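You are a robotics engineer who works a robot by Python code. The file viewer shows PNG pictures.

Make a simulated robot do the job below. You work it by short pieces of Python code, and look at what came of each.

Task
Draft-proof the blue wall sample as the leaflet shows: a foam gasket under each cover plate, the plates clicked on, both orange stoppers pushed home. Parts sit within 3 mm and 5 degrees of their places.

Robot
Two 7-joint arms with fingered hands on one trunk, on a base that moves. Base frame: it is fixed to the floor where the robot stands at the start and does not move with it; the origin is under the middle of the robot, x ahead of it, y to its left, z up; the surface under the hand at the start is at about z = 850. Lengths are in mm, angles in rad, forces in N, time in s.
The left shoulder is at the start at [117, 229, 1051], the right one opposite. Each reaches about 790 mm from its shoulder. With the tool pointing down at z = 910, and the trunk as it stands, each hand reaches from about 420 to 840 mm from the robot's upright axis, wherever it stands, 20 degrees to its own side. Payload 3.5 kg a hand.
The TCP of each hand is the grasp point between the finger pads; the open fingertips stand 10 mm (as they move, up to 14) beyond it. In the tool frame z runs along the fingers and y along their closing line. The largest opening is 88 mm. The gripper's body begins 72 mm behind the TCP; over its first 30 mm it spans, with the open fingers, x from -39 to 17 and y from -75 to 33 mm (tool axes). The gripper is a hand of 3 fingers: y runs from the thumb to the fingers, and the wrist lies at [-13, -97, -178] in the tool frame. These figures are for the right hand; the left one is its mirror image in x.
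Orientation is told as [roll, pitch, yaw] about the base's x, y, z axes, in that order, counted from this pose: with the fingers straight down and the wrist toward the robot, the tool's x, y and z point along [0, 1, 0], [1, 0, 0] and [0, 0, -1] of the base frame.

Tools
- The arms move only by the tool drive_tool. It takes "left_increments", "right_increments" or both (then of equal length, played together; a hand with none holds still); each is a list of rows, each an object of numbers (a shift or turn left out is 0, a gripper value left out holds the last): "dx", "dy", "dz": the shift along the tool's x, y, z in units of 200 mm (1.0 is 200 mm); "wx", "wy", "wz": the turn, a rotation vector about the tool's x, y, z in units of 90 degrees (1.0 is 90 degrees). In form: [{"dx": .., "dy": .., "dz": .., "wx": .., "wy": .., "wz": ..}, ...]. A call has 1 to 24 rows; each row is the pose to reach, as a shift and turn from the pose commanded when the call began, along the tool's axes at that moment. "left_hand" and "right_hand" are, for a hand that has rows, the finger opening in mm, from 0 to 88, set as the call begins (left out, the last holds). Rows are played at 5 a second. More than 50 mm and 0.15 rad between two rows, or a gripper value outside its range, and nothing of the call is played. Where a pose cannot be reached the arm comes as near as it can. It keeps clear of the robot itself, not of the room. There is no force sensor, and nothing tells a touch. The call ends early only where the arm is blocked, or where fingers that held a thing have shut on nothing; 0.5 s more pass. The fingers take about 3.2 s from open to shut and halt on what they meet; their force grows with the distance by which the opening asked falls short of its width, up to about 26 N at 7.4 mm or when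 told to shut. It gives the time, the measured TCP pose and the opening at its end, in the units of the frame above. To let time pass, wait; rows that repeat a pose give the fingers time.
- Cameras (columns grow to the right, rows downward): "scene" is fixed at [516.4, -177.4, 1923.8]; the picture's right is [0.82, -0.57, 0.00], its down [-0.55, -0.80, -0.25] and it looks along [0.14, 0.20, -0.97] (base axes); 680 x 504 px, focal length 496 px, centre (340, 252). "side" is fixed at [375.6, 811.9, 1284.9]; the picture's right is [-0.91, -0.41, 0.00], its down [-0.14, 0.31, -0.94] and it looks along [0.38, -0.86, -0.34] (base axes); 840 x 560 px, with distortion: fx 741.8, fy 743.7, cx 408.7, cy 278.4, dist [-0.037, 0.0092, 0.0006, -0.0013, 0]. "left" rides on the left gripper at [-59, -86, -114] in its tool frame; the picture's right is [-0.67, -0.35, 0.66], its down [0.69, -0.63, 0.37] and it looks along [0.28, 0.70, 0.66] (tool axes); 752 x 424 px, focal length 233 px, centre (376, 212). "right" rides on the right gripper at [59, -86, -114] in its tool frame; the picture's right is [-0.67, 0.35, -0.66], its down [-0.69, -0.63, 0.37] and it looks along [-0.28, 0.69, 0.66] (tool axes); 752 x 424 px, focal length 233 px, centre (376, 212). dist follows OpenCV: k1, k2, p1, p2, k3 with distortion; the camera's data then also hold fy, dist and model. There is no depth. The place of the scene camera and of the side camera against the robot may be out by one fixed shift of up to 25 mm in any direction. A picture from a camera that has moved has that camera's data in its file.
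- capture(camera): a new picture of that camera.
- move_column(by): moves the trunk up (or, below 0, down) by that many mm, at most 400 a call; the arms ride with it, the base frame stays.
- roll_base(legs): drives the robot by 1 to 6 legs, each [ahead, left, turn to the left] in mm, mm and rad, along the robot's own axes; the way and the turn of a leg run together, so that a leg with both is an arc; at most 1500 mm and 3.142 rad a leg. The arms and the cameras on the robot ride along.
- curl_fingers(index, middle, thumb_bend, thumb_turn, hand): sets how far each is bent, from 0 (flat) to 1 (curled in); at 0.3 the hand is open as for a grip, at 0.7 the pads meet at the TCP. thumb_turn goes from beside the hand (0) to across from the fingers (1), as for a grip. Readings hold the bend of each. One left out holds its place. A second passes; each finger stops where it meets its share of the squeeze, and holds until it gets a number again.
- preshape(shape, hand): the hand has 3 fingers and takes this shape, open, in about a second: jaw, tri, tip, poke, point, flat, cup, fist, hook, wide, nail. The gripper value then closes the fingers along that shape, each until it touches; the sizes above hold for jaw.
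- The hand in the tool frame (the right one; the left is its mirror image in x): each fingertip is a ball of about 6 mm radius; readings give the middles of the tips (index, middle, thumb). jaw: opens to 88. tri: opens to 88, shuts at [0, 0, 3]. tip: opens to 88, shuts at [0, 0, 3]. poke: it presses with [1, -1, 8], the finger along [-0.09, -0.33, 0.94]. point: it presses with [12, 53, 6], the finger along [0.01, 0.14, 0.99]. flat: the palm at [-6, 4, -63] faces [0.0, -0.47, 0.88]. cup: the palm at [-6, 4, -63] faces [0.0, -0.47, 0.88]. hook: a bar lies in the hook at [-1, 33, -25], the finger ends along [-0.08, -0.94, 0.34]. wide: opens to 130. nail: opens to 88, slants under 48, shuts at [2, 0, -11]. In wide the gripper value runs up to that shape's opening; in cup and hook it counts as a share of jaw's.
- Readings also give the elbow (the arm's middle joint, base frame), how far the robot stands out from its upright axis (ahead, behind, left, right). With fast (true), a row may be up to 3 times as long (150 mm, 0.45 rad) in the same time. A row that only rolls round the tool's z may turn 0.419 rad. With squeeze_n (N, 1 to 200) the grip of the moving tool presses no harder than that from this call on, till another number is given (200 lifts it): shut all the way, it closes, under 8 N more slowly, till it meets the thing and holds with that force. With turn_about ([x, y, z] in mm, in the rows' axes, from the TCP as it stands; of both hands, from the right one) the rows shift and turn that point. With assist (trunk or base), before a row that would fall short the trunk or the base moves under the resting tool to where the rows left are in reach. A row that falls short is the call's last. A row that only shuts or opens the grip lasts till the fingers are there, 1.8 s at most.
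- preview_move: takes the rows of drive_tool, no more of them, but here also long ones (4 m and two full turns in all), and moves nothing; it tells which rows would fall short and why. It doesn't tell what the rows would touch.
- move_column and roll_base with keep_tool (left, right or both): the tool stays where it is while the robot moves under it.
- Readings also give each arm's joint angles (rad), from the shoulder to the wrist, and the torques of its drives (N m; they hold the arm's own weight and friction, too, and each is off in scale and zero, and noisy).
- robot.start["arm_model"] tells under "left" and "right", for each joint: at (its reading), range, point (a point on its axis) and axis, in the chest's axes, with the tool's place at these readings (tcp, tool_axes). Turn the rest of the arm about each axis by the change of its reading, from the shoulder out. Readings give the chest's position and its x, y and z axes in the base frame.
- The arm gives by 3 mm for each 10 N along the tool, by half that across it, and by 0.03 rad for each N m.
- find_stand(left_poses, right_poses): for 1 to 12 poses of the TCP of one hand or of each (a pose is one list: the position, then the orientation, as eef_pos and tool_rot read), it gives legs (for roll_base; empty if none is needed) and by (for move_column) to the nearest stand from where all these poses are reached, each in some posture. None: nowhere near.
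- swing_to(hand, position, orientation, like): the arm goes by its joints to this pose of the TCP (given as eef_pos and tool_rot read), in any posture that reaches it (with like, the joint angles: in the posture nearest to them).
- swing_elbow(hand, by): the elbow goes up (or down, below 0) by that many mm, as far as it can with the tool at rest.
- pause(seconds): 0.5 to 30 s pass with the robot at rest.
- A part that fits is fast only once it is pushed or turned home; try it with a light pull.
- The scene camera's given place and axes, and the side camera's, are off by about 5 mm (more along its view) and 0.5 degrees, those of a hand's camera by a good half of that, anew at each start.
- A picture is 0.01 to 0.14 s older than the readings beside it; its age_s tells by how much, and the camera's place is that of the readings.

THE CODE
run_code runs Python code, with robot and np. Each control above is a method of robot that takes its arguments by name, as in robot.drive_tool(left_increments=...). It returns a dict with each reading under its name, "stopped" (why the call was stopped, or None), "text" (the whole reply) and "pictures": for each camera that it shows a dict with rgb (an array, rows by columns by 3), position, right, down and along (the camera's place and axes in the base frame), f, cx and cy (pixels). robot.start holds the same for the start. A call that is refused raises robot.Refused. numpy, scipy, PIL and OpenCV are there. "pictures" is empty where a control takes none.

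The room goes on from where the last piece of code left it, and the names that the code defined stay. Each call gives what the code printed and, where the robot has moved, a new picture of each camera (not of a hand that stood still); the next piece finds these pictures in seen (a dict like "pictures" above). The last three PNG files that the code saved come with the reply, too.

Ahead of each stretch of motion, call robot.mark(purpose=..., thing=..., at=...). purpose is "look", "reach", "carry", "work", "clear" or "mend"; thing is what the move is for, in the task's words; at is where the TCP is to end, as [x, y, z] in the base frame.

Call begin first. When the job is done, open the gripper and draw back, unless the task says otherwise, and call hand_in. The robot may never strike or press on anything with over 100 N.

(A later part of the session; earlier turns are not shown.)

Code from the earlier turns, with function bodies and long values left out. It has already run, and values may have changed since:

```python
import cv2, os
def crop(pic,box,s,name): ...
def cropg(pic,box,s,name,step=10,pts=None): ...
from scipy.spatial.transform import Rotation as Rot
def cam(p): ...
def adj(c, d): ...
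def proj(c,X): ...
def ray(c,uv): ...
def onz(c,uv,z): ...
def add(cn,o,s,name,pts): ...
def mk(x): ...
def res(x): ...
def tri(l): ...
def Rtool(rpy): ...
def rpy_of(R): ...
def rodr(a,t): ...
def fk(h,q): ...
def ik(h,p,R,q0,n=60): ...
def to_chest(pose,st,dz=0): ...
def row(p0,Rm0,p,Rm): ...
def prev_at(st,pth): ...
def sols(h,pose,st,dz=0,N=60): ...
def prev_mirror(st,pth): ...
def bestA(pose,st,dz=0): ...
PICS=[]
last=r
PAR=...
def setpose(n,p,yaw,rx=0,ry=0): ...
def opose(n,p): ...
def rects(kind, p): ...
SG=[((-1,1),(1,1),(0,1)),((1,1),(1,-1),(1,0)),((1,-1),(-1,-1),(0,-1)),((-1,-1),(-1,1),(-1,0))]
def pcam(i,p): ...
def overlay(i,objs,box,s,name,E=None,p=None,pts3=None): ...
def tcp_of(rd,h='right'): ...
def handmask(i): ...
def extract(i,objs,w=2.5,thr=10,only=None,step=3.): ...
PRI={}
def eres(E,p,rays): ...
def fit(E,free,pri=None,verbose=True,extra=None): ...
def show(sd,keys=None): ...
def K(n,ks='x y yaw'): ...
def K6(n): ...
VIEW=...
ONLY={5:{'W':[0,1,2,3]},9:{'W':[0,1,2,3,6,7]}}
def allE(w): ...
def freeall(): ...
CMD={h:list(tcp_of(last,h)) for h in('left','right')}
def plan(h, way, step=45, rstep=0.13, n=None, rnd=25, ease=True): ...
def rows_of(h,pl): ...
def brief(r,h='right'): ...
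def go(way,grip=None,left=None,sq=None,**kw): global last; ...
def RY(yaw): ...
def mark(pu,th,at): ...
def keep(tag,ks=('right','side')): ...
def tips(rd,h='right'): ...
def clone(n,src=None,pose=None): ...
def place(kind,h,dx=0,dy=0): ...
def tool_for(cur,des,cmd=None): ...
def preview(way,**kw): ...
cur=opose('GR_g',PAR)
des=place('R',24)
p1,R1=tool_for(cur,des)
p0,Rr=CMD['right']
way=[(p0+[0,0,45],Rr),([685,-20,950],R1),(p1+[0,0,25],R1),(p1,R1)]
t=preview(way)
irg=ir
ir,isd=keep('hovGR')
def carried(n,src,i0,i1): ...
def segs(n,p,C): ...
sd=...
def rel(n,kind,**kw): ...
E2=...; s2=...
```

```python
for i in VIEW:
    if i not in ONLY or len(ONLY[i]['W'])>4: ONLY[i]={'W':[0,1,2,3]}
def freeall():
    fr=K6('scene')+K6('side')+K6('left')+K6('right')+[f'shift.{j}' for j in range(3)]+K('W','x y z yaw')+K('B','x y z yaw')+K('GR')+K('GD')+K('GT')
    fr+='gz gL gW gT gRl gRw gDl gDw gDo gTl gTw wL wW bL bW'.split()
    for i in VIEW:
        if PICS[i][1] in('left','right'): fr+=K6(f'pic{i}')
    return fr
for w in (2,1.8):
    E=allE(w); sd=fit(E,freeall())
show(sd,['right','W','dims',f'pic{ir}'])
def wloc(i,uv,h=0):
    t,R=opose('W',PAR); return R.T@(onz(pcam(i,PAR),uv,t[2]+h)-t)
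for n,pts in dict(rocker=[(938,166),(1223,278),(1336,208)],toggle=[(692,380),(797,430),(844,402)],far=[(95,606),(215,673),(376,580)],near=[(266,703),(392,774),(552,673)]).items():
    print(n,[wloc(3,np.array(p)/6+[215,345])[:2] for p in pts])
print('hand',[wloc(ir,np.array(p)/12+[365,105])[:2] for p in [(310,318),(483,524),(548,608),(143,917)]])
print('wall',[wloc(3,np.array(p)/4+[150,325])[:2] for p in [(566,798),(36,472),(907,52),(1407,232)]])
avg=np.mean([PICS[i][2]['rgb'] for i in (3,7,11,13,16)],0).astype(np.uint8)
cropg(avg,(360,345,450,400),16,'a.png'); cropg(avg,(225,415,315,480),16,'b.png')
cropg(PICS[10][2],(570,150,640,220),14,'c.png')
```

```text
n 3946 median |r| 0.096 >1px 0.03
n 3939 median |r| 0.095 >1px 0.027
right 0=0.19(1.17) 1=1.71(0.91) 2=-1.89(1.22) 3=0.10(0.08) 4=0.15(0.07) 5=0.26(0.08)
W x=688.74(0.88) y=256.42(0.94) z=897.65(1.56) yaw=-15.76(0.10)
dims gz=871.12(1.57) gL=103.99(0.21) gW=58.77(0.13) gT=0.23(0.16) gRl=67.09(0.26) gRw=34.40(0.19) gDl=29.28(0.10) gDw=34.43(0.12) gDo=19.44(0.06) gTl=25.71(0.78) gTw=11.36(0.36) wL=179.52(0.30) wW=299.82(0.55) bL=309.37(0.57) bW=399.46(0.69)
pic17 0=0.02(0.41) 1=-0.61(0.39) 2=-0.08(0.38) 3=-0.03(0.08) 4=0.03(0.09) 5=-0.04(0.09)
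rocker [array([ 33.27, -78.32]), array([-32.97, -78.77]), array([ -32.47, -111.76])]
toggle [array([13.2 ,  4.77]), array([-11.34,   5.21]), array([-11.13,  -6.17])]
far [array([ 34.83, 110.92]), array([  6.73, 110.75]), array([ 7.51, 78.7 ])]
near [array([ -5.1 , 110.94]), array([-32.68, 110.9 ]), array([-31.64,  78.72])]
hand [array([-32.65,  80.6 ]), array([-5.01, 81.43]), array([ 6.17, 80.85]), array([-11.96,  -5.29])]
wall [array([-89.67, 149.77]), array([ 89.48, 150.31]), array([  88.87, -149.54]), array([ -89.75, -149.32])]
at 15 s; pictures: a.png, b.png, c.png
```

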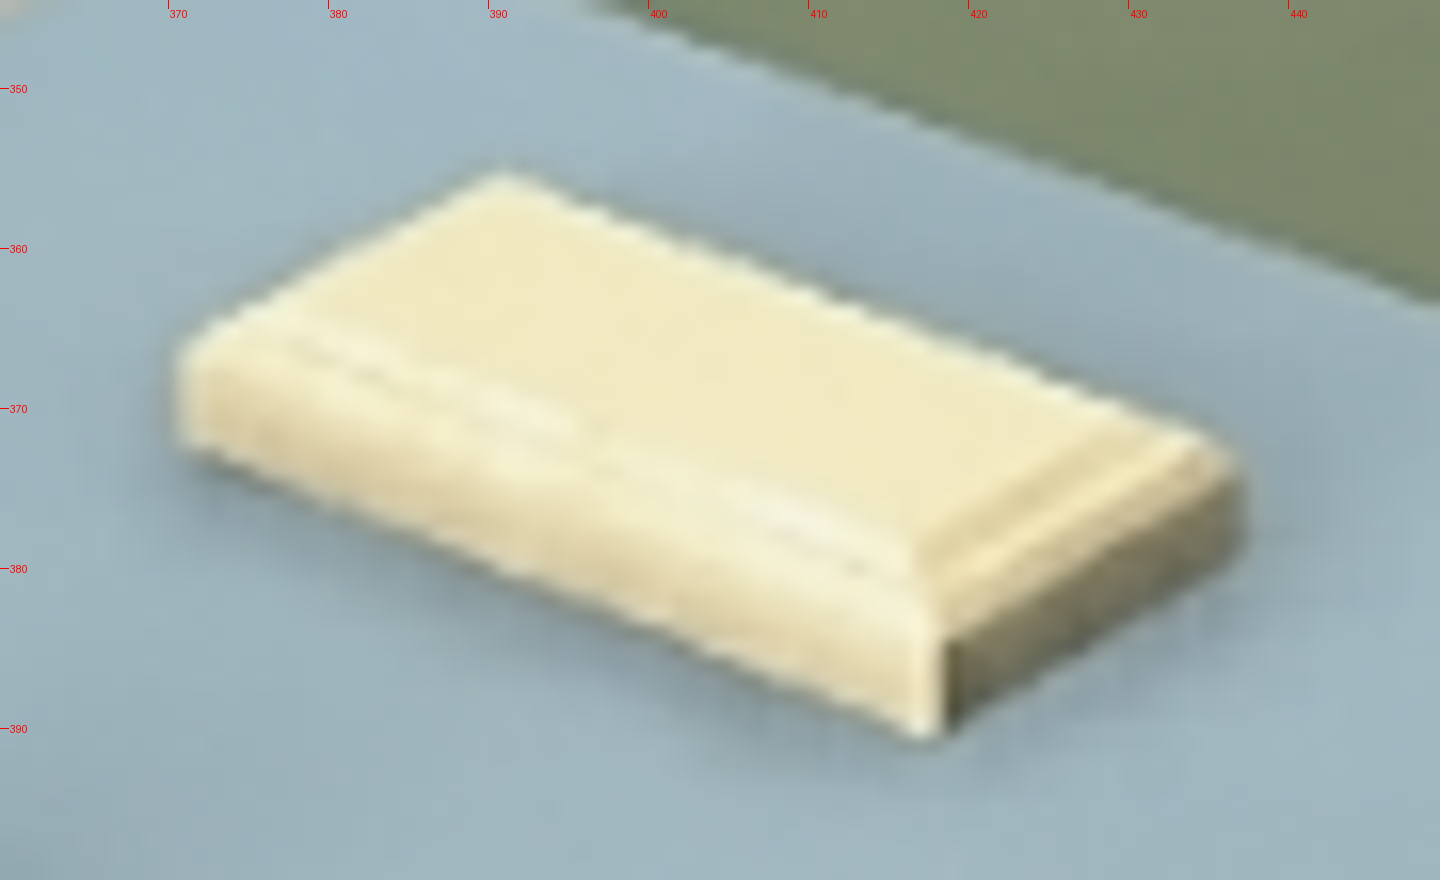

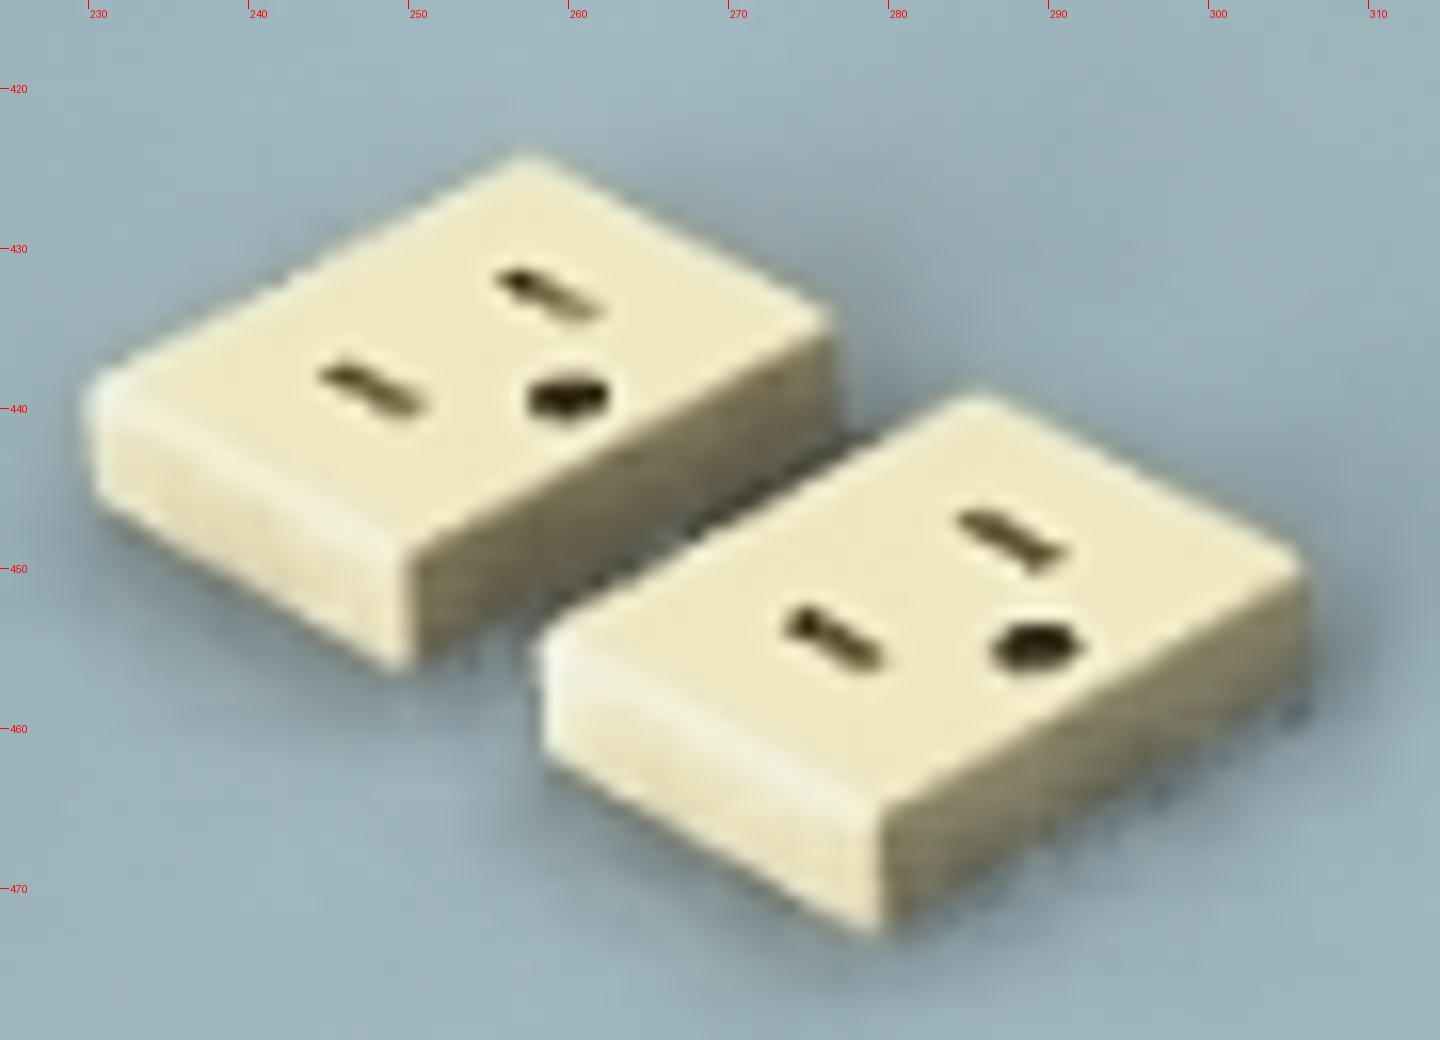

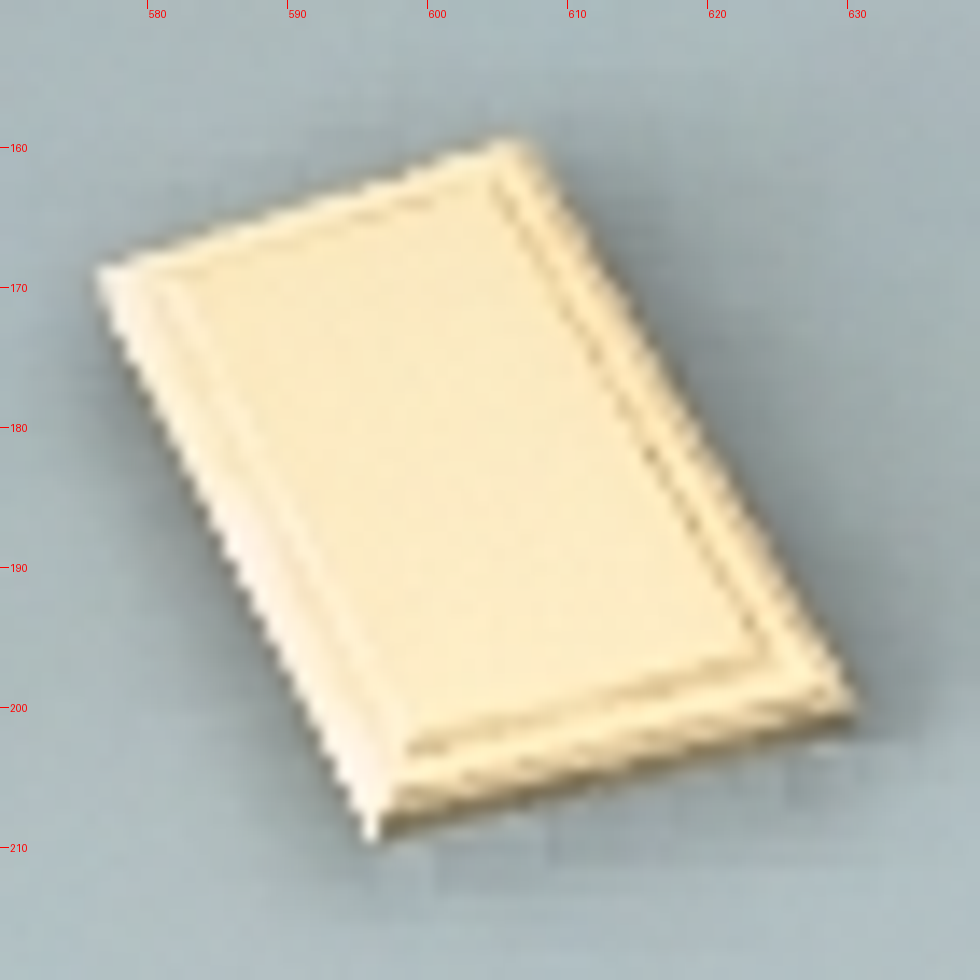

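```python
print([wloc(3,np.array(p)/16+[360,345])[:2] for p in [(180,447),(943,748),(1247,548)]])
print([wloc(3,np.array(p)/16+[225,415])[:2] for p in [(97,500),(413,683),(843,430),(545,757),(882,945),(1314,678)]])
DEV={'R':[0.3,-95.2],'T':[0.7,-0.2],'D':[0.9,95.2]}
def place(kind,h,dx=0,dy=0):
    t,R=opose('W',PAR); return t+R@np.array([DEV[kind][0]+dx,DEV[kind][1]+dy,h]),R
PAR.update(wO=.6,wS=95.2,rL=66,rW=33,tL=24.5,tW=10.5,sL=28,sW=33,dH=6.5,sH=7.5)
for w in (2,1.5):
    E2=extract(ir,['GR_h'],w)+extract(isd,['GR_h'],w); s2=fit(E2,K('GR_h','x y z rx ry yaw')+['gT2'])
rel('GR_h','R')
cur=opose('GR_h',PAR)
r=go([tool_for(cur,place('R',17)),tool_for(cur,place('R',9.0))],step=6,rnd=2)
```

```text
[array([ 32.91, -77.79]), array([-33.61, -78.14]), array([ -32.12, -112.7 ])]
[array([ 34.34, 111.04]), array([  6.11, 111.29]), array([ 7.23, 78.92]), array([ -5.09, 111.24]), array([-32.61, 111.07]), array([-31.97,  78.87])]
n 208 median |r| 0.194 >1px 0.221
n 180 median |r| 0.137 >1px 0.05
GR_h rel. to place [ 0.79  0.92 24.03] rot [-0.36  1.58 -0.39]
t 16.6 stopped None pos [664.7 163.2 908.2] rpy [-1.6  -0.11 75.23] err [ 1.57  0.16 -0.35] [-0.21  0.03 -0.25] w 55.6 tips [[5.3, 34.3, 2.9], [-9.5, 33.9, 2.3], [0.2, -33.8, 3.4]] 
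   q [2.456, 1.145, -2.061, 2.136, 1.895, -0.522, 0.426] tau [10.31, 1.38, 4.63, -2.1, -0.07, 0.16, -0.01] elbow [581.8, -185.6, 1210.7] chest [240.2, 125.3, 1030.6]
at 17 s; pictures: scene, right, side
```

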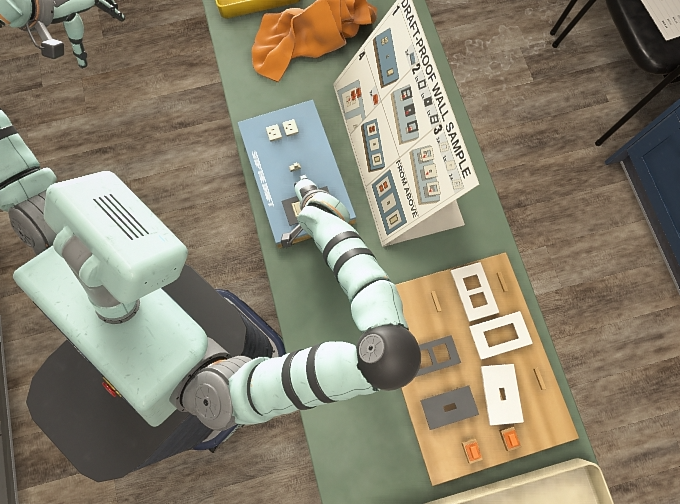

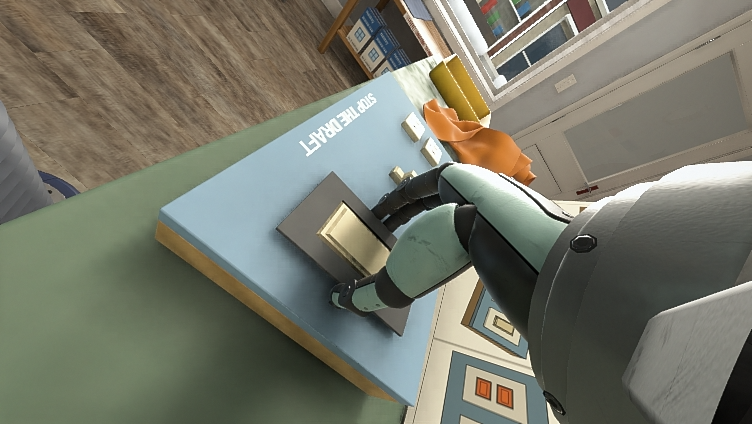

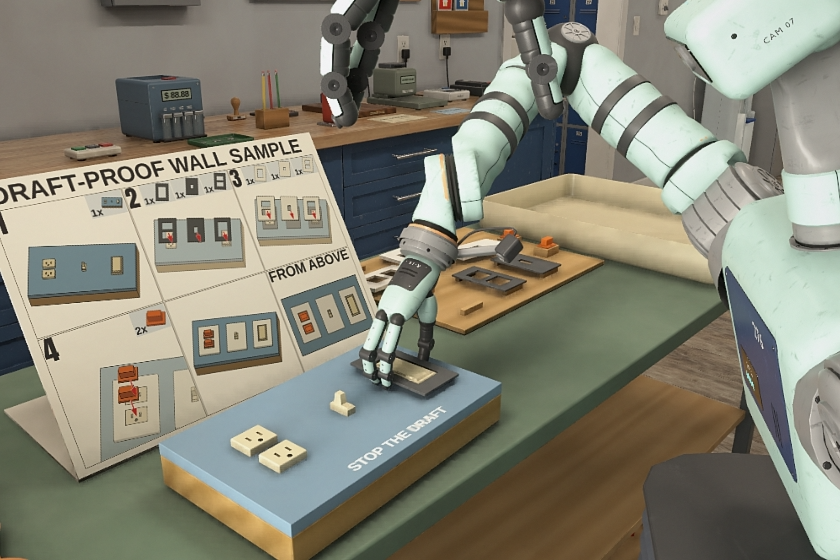

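```python
def sidemask(i):
    tag,k,pic,rd=PICS[i]; m=np.zeros(pic['rgb'].shape[:2],np.uint8); c=pcam(i,PAR); p,R=tcp_of(rd)
    for j,tp in enumerate(np.array(rd['right_fingertips'])):
        ch=np.array([tp,tp+[0,8,-12],tp+[(2,-3)[j],9,-40]]) if j<2 else np.array([tp+[0,0,-3],tp+[0,0,-45]])
        U=proj(c,ch@R.T+p); cv2.polylines(m,[U.round().astype(np.int32)],False,1,int(17*c['f']/((p-c['C'])@c['R'][2])))
    return m>0
_hm=handmask
def handmask(i): return sidemask(i) if PICS[i][1]=='side' else _hm(i)
def measure(n,kind,tag,src=None,i0=None,w0=3,show_=True,wall=(0,1,2,3),free='x y z rx ry yaw',only=None,**kw):
    global ir,isd
    i0=ir if i0 is None else i0; ir,isd=keep(tag)
    for w in (3,1.8):
        E1=extract(ir,['W'],w,only={'W':list(wall)}); s1=fit(E1,K6(f'pic{ir}'),verbose=False)
    show(s1); VIEW[ir]=['W']; ONLY[ir]={'W':list(wall)}
    carried(n,src or n,i0,ir)
    for w in (w0,2,1.5):
        E2=extract(ir,[n],w,only=only)+extract(isd,[n],w,only=only); s2=fit(E2,K(n,free),verbose=(w==1.5))
    rel(n,kind,**kw)
    if show_:
        overlay(ir,[n],(250,140,450,360),5.5,'a.png',E2)
        u=proj(pcam(isd,PAR),opose(n,PAR)[0]).astype(int); overlay(isd,[n],(u[0]-80,u[1]-50,u[0]+80,u[1]+55),9,'b.png',E2)
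measure('GR_h','R','lowGR')
```

```text
pic19 0=-0.56(0.33) 1=-0.34(0.22) 2=-0.31(0.20) 3=-0.15(0.07) 4=0.02(0.08) 5=-0.08(0.08)
n 173 median |r| 0.247 >1px 0.145
GR_h rel. to place [0.05 0.28 9.33] rot [-2.46  0.95  1.23]
at 17 s; pictures: a.png, b.png
```

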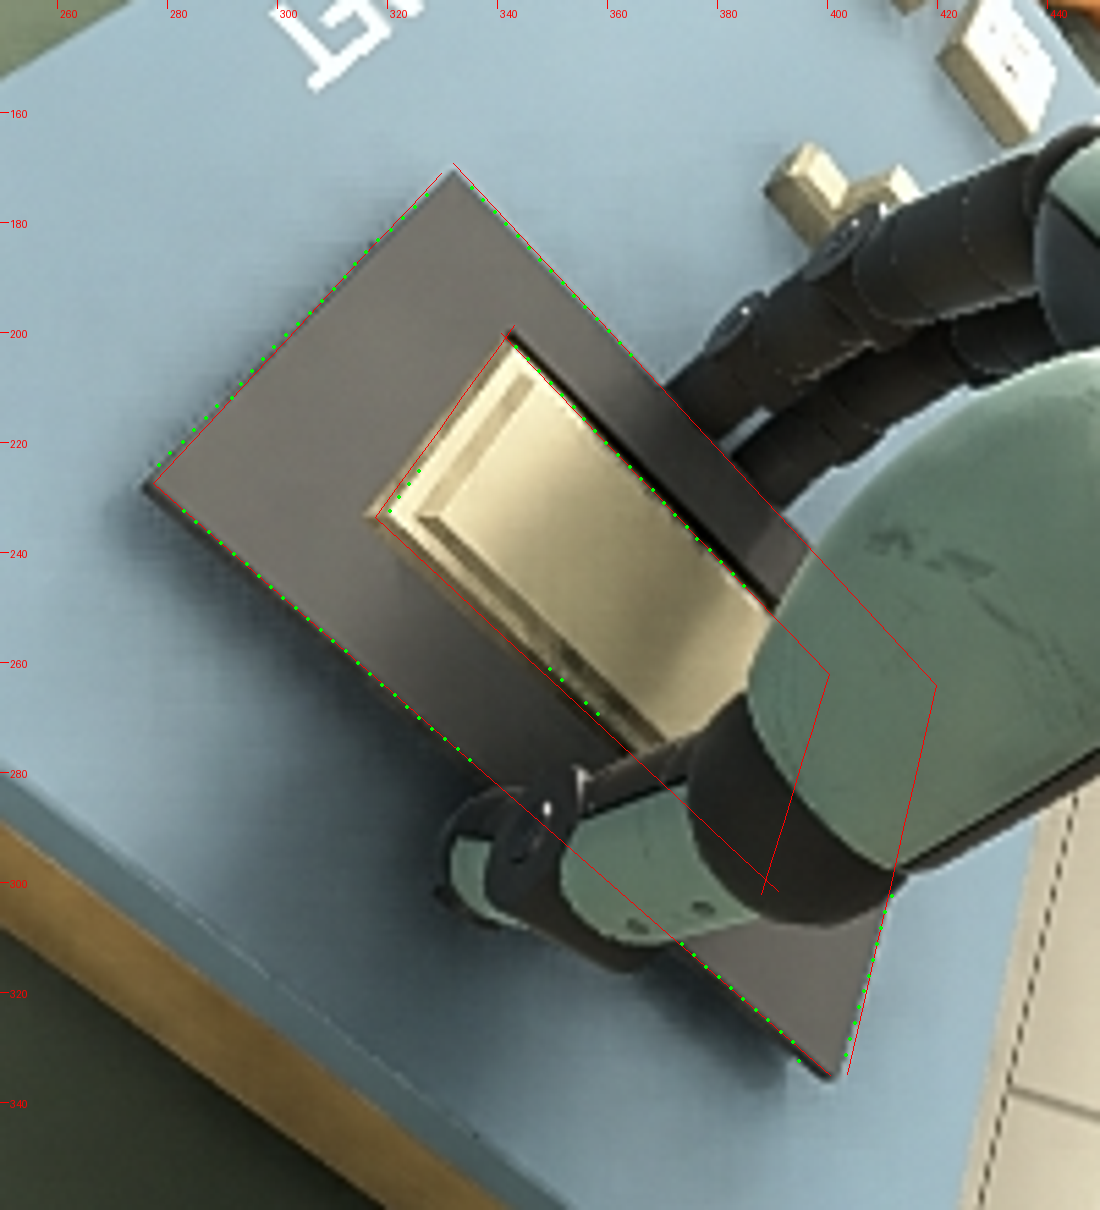

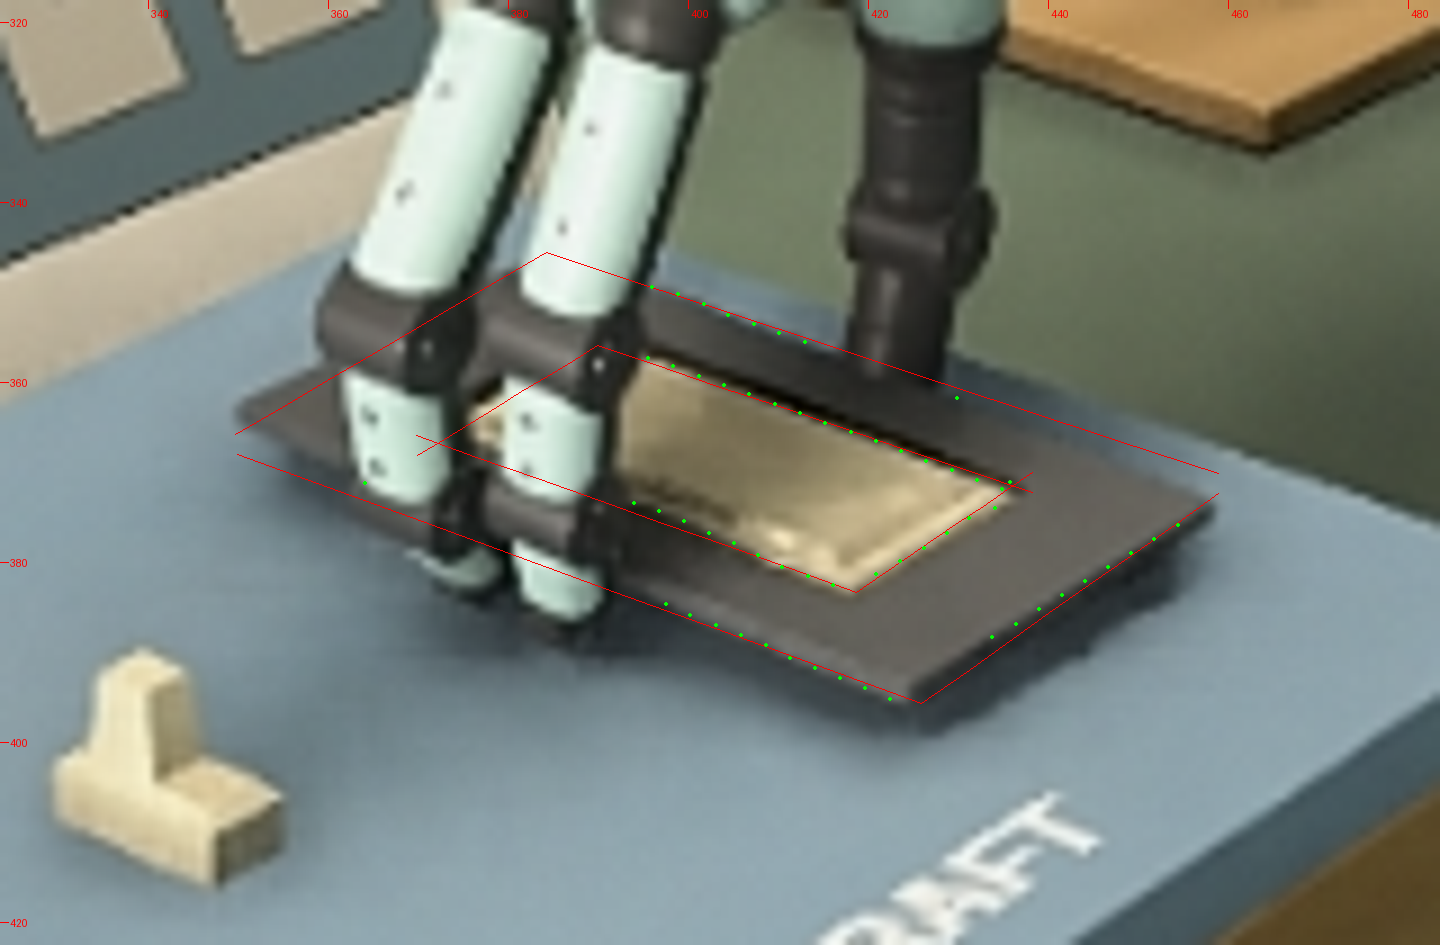

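```python
p0,Rr=CMD['right']
r=go([(p0+[0,0,-1.6],Rr)])
p0,Rr=CMD['right']
mark('clear','foam gasket for the rocker switch',p0+[0,0,35])
r=go([(p0,Rr)],grip=72)
gT_=opose('GT',PAR)[0]; RG=RY(PAR['GT.yaw']+90)
way=[(p0+[0,0,42],Rr),([660,0,950],RG),(gT_+[0,30,60],RG),(gT_+[0,0,30],RG)]
t=preview(way); print(t)
if t.startswith('every'):
    mark('reach','foam gasket for the toggle switch',gT_+[0,0,2])
    r=go(way)
```

```text
t 17.0 stopped None pos [665.  163.3 908. ] rpy [-1.6  -0.23 75.23] err [1.87 0.26 1.05] [-0.1   0.   -0.25] w 55.6 tips [[5.3, 34.3, 2.9], [-9.5, 33.9, 2.3], [0.2, -33.8, 3.4]] 
   q [2.454, 1.143, -2.059, 2.135, 1.895, -0.522, 0.424] tau [9.12, 0.15, 3.7, -2.17, -0.25, -0.03, -0.03] elbow [582.2, -187.4, 1211.1] chest [239.9, 125.2, 1030.7]
t 18.5 stopped None pos [664.8 162.7 906.3] rpy [-1.72 -0.34 75.23] err [ 1.67 -0.34 -0.65] [-0.01 -0.14 -0.25] w 74.5 tips [[5.4, 41.2, 4.0], [-9.5, 43.2, 3.4], [0.7, -41.2, 3.4]] 
   q [2.454, 1.143, -2.061, 2.135, 1.887, -0.517, 0.429] tau [9.45, -0.42, 3.68, -1.5, 0.0, -0.15, -0.01] elbow [582.2, -187.4, 1211.1] chest [240.0, 125.2, 1030.6]
every row is in reach
t 22.4 stopped None pos [ 664.8 -339.3  900.9] rpy [ 0.   -0.11 71.96] err [ 0.16  0.24 -0.22] [ 0.11 -0.04 -0.1 ] w 71.7 tips [[4.7, 41.8, 3.0], [-9.1, 42.5, 3.4], [0.4, -42.0, 3.0]] 
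   q [2.498, 2.325, -2.159, 1.553, 2.768, -1.796, -0.759] tau [1.53, -7.32, 6.12, 0.15, 0.29, 0.23, 0.08] elbow [358.4, -387.1, 1057.8] chest [240.3, 123.4, 1031.5]
at 22 s; pictures: scene, right, side
```

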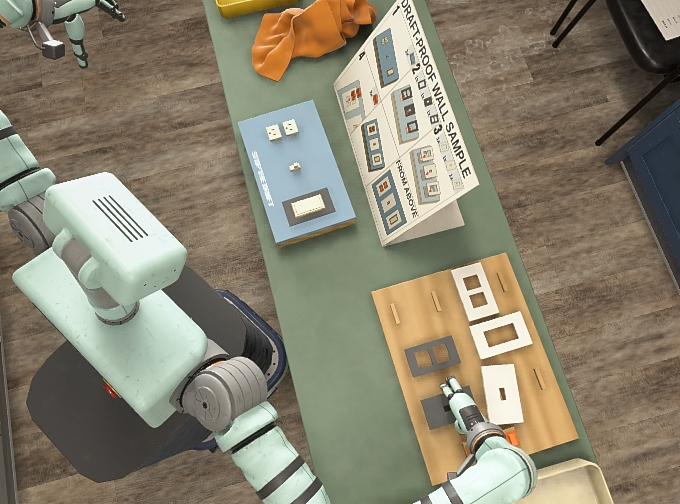

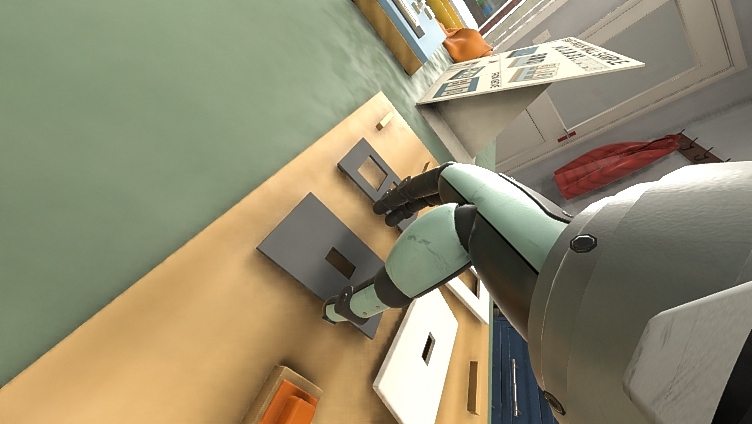

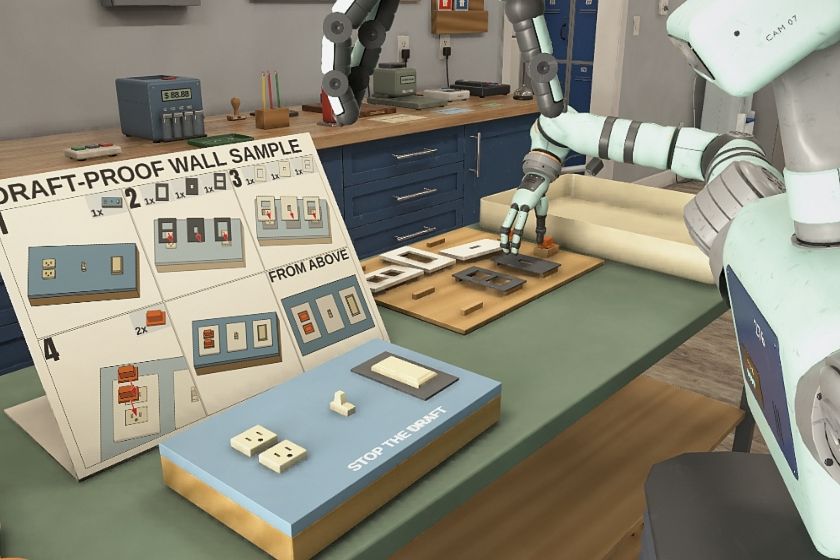

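```python
ir,isd,isc=keep('overGT',('right','side','scene'))
VIEW[ir]=['B','GT','GD']
for w in (3,1.8):
    E=allE(w); sd=fit(E,freeall())
show(sd,['right','W','GT','GD','dims',f'pic{ir}'])
clone('GR_hp',pose=place('R',3))
for w in (3,1.5):
    E2=extract(isd,['GR_hp'],w,only={'GR_hp':[0,1,2,3]})+extract(isc,['GR_hp'],w,only={'GR_hp':[0,1,2,3]}); s2=fit(E2,K('GR_hp','x y z rx ry yaw'))
rel('GR_hp','R')
overlay(ir,['B','GT','GD','PT'],(230,130,500,424),4.5,'a.png',E)
overlay(isd,['GR_hp'],(320,335,470,425),10,'b.png',E2)
```

```text
n 4546 median |r| 0.098 >1px 0.043
n 4585 median |r| 0.096 >1px 0.03
right 0=0.06(1.16) 1=1.72(0.87) 2=-2.04(1.20) 3=0.10(0.06) 4=0.11(0.07) 5=0.18(0.07)
W x=689.18(0.82) y=256.07(0.89) z=898.12(1.54) yaw=-15.83(0.08)
GD x=696.90(0.80) y=-240.07(0.83) yaw=-18.04(0.10)
GT x=664.35(0.83) y=-339.53(0.86) yaw=-18.09(0.16)
dims gz=871.24(1.55) gL=104.01(0.17) gW=58.72(0.11) gT=0.04(0.14) gRl=67.04(0.25) gRw=34.30(0.18) gDl=29.24(0.09) gDw=34.37(0.11) gDo=19.45(0.05) gTl=25.22(0.25) gTw=11.95(0.21) wL=179.50(0.27) wW=299.62(0.53) bL=309.16(0.52) bW=399.29(0.63)
pic21 0=0.02(0.35) 1=0.20(0.35) 2=0.11(0.32) 3=0.01(0.07) 4=0.03(0.07) 5=-0.01(0.07)
n 117 median |r| 0.068 >1px 0.137
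n 107 median |r| 0.046 >1px 0.0
GR_hp rel. to place [ 0.29 -0.12  2.96] rot [-0.09  0.15  0.41]
at 22 s; pictures: a.png, b.png
```

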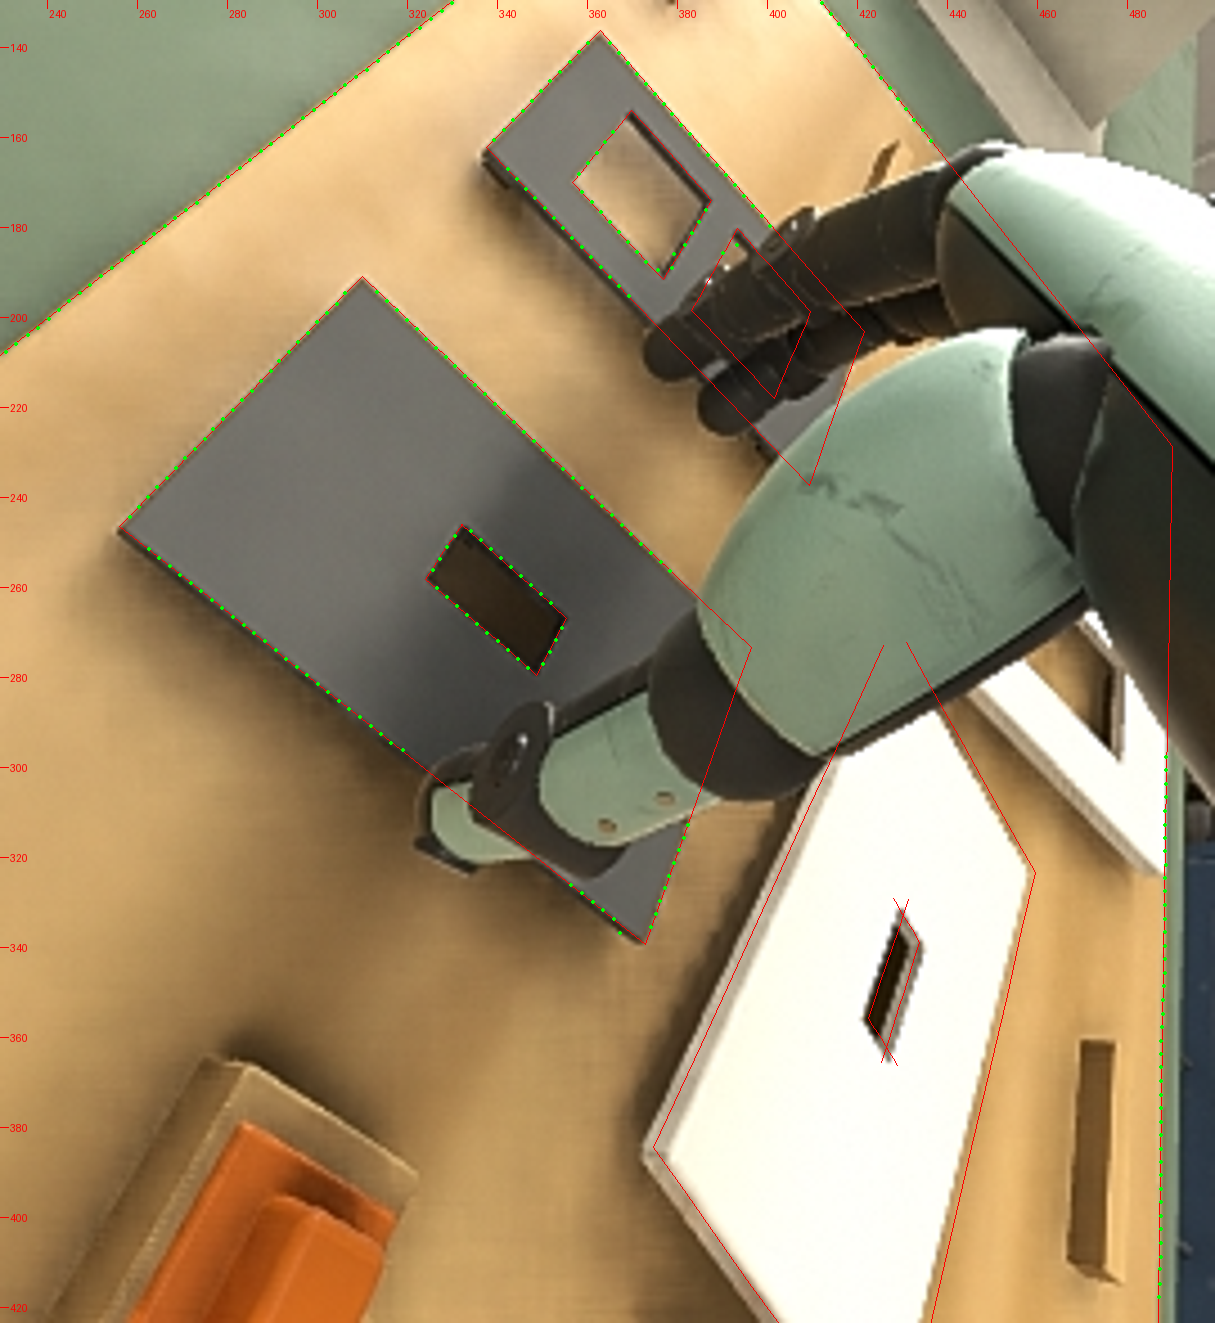

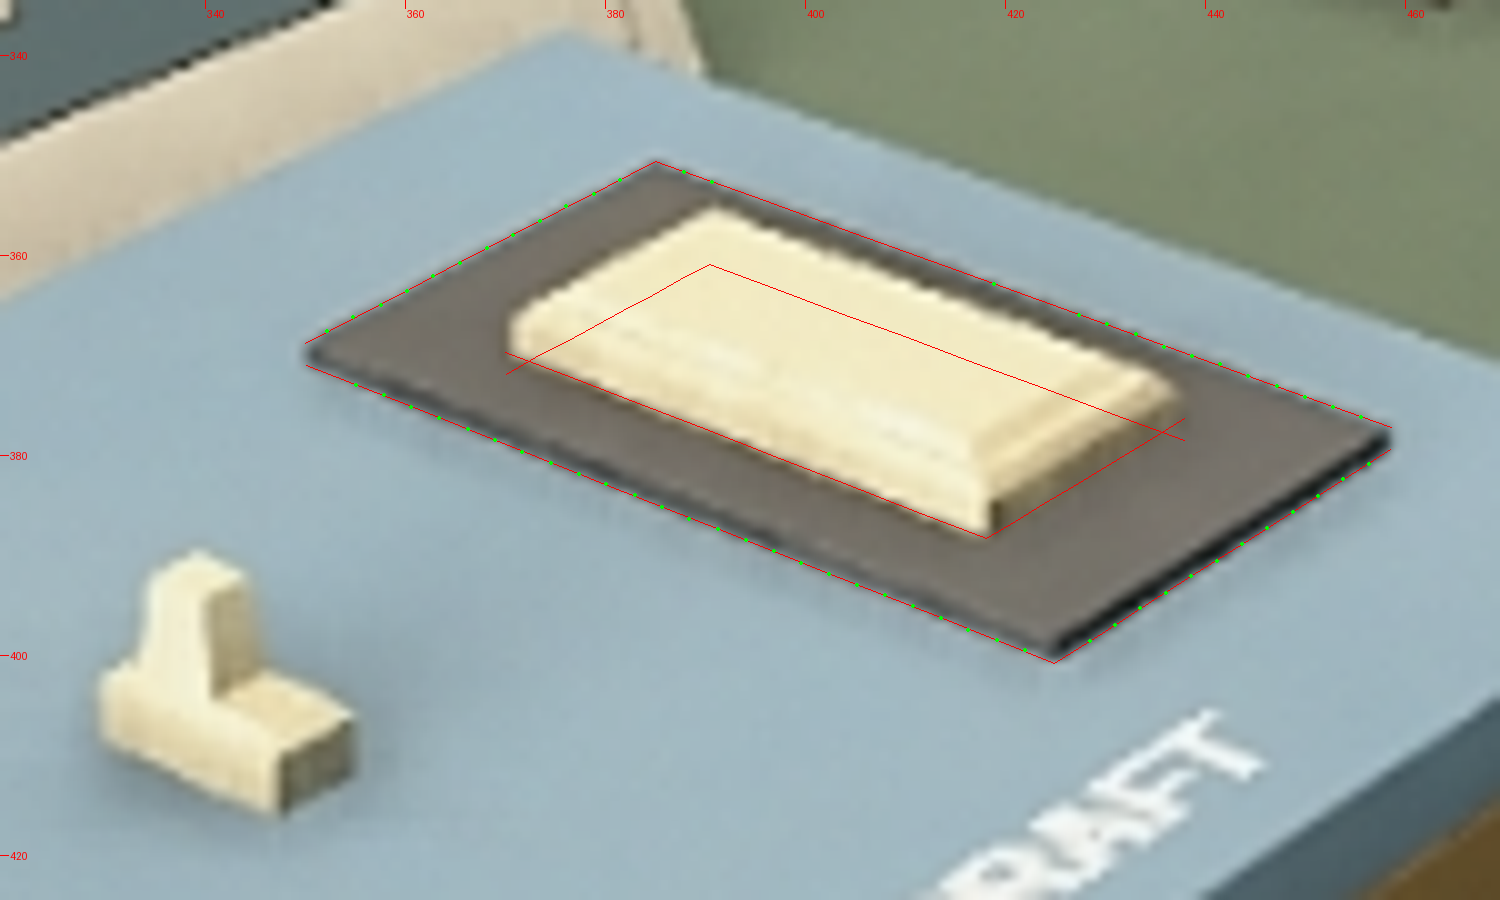

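```python
gT_=opose('GT',PAR)[0]; RG=RY(PAR['GT.yaw']+90)
tg=gT_+[0,0,2.5]
r=go([(tg,RG)],step=20)
r=go([(tg,RG)],grip=0,sq=6)
```

```text
t 23.3 stopped None pos [ 664.8 -340.1  873.5] rpy [ 0.11 -0.11 71.96] err [ 0.45 -0.57 -0.24] [0.14 0.07 0.06] w 71.7 tips [[4.7, 41.8, 3.0], [-9.1, 42.5, 3.4], [0.4, -42.0, 3.0]] 
   q [2.512, 2.33, -2.251, 1.553, 2.73, -1.71, -0.846] tau [1.73, -7.76, 6.41, 0.33, 0.23, 0.16, 0.06] elbow [362.1, -386.6, 1053.8] chest [240.4, 123.3, 1031.4]
t 24.7 stopped None pos [ 664.7 -340.   874. ] rpy [ 0.   -0.11 71.96] err [ 0.35 -0.47  0.26] [ 0.11 -0.04  0.06] w 54.9 tips [[4.9, 33.5, 2.7], [-8.3, 32.8, 2.1], [0.7, -34.6, 3.6]] 
   q [2.51, 2.33, -2.25, 1.553, 2.73, -1.71, -0.846] tau [1.76, -7.93, 6.09, 0.13, 0.29, 0.21, 0.06] elbow [362.1, -386.6, 1053.8] chest [240.3, 123.4, 1031.5]
at 25 s; pictures: scene, right, side
```

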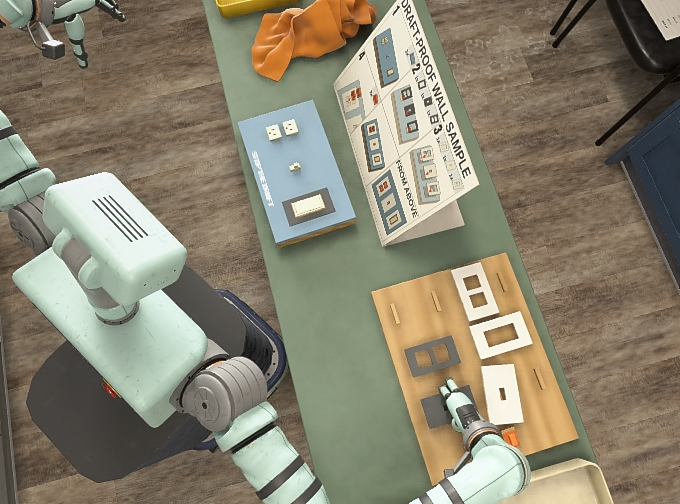

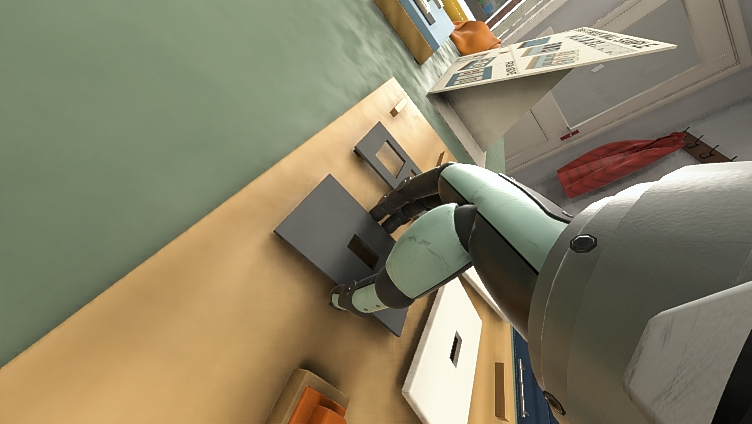

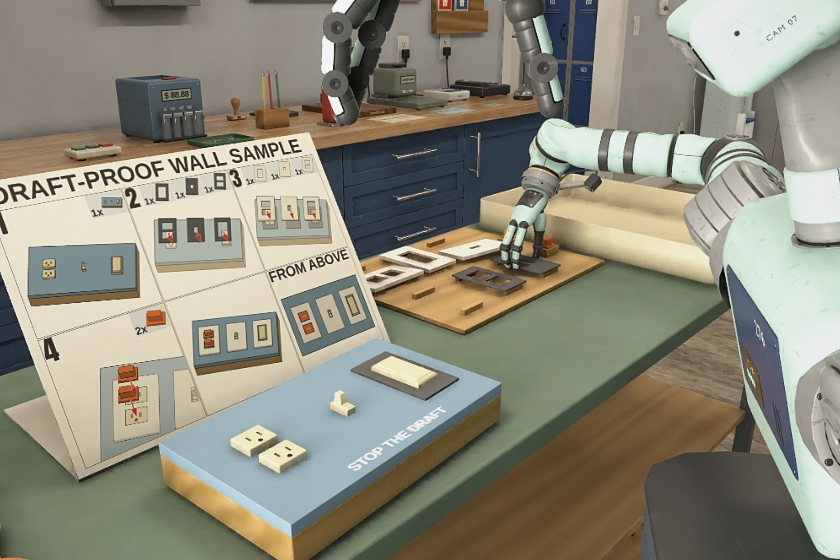

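```python
def gripmeas(n,src,others):
    global ir,isd
    ir,isd=keep('grip'+src); VIEW[ir]=others
    for w in (3,1.8):
        s1=fit(extract(ir,others,w),K6(f'pic{ir}'),verbose=False)
    clone(n,src)
    for w in (3,1.8):
        E2=extract(ir,[n],w); s2=fit(E2,K(n,'x y yaw'),verbose=(w<2))
    show(s1); show(s2); return E2
E2=gripmeas('GT_g','GT',['B','GD'])
print('lever top',tri([(pcam(3,PAR),(215+750/6,345+281/6)),(pcam(17,PAR),(365+432/12,105+888/12))]))
cur=opose('GT_g',PAR); p1,R1=tool_for(cur,place('T',28)); p0,Rr=CMD['right']
way=[(p0+[0,0,45],Rr),([660,0,955],R1),(p1+[0,0,28],R1),(p1,R1)]
t=preview(way); print(t)
if t.startswith('every'):
    mark('carry','foam gasket for the toggle switch',p1+[0,0,-20])
    r=go(way)
```

```text
n 109 median |r| 0.11 >1px 0.092
pic24 0=0.47(0.29) 1=-0.60(0.25) 2=0.25(0.34) 3=-0.11(0.05) 4=0.09(0.07) 5=-0.24(0.05)
GT_g x=664.78(0.08) y=-338.18(0.09) yaw=-18.60(0.17)
lever top (array([690.98, 256.41, 918.11]), [array([0.8, 0.9]), array([1.2, 0.1])])
every row is in reach
t 25.6 stopped stopped in row 3 (right hand): the held thing left the tool; the commanded pose is now the measured one pos [ 664.4 -301.2  923.8] rpy [ 0.    0.06 71.96] err [ -25.03 -555.52   -4.82] [-0.05  0.02 -2.71] w 35.9 tips [[4.9, 22.7, 3.1], [-8.5, 24.9, 3.7], [0.4, -22.7, 1.9]] 
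   q [2.464, 2.327, -2.058, 1.695, 2.751, -1.765, -0.628] tau [1.73, -6.48, 6.0, -0.36, 0.31, 0.14, 0.01] elbow [360.0, -389.9, 1056.7] chest [241.2, 123.7, 1030.0]
t: 25.6
left_eef_pos: [499.0, 477.7, 1228.7]
left_tool_rot: [-0.004, 0.0, 0.489]
left_gripper_width: 87.7
left_shape: jaw
left_bend: [0.3, 0.3, 0.3, 0.97]
left_fingertips: [[-4.4, 48.4, 2.8], [8.9, 50.1, 2.3], [0.0, -50.0, 0.7]]
left_joint angles: [2.941, 1.597, -1.559, 1.847, 2.875, -2.548, 2.084]
left_joint torques: [4.5, -4.53, 2.89, -3.82, -0.16, -0.12, 0.14]
left_elbow: [256.4, 605.5, 1224.8]
right_eef_pos: [664.4, -301.2, 923.8]
right_tool_rot: [0.0, 0.001, 1.256]
right_gripper_width: 35.9
right_shape: jaw
right_bend: [0.54, 0.53, 0.54, 1.0]
right_fingertips: [[4.9, 22.7, 3.1], [-8.5, 24.9, 3.7], [0.4, -22.7, 1.9]]
right_joint angles: [2.464, 2.327, -2.058, 1.695, 2.751, -1.765, -0.628]
right_joint torques: [1.73, -6.48, 6.0, -0.36, 0.31, 0.14, 0.01]
right_elbow: [360.0, -389.9, 1056.7]
right joints allow a turn about the tool's z of: [2.618, -0.175]
trunk travel left (down, up): [-118.0, 336.0]
robot x, y, heading: [180.0, 107.9, 0.234]
stands out: [455.0, 265.0, 534.0, 656.0]
chest position: [241.2, 123.7, 1030.0]
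chest axes: [[0.9305, 0.2162, -0.2958], [-0.2263, 0.9741, 0.0001], [0.2881, 0.0668, 0.9553]]
stopped in row 3 (right hand): the held thing left the tool; the commanded pose is now the measured one
at 26 s; pictures: scene, right, side
```

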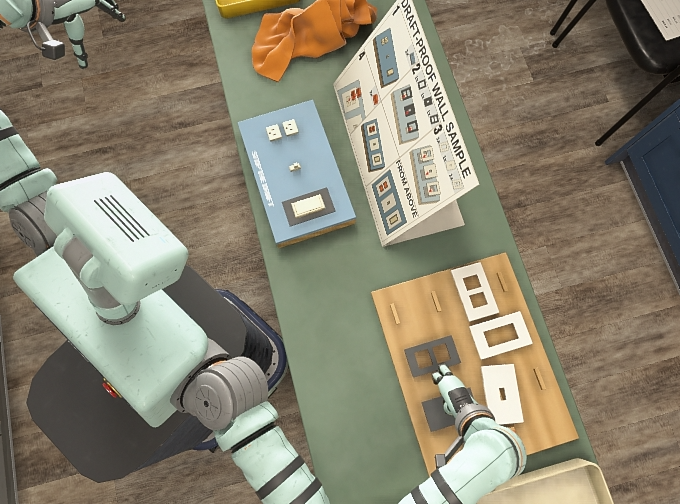

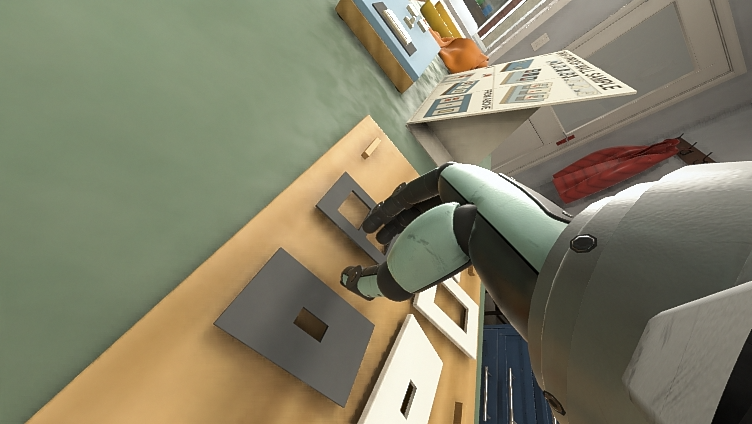

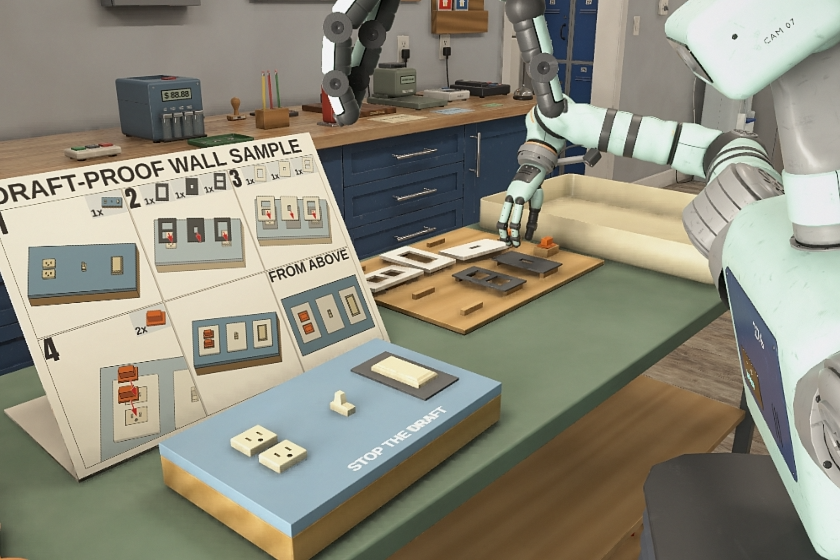

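```python
i_g=ir
ir,isd=keep('slipGT'); VIEW[ir]=['B','GD']
for w in (3,1.8): s1=fit(extract(ir,['B','GD'],w),K6(f'pic{ir}'),verbose=False)
show(s1)
clone('GT_2','GT')
for w in (6,3,1.8):
    E2=extract(ir,['GT_2'],w); s2=fit(E2,K('GT_2','x y yaw'))
show(s2)
overlay(ir,['B','GT_2','GD'],(200,150,460,424),4.5,'a.png',E2,pts3=tips(last))
overlay(i_g,['GT_g'],(260,150,450,350),6,'b.png',pts3=tips(PICS[i_g][3]))
overlay(isd,['GT_2'],(470,215,580,285),12,'c.png',pts3=tips(last))
```

```text
pic26 0=-0.16(0.33) 1=-0.82(0.25) 2=-0.10(0.33) 3=-0.06(0.06) 4=0.05(0.07) 5=0.01(0.06)
n 92 median |r| 0.107 >1px 0.011
n 175 median |r| 0.118 >1px 0.023
n 175 median |r| 0.127 >1px 0.023
GT_2 x=663.65(0.09) y=-344.15(0.07) yaw=-18.42(0.15)
at 26 s; pictures: a.png, b.png, c.png
```

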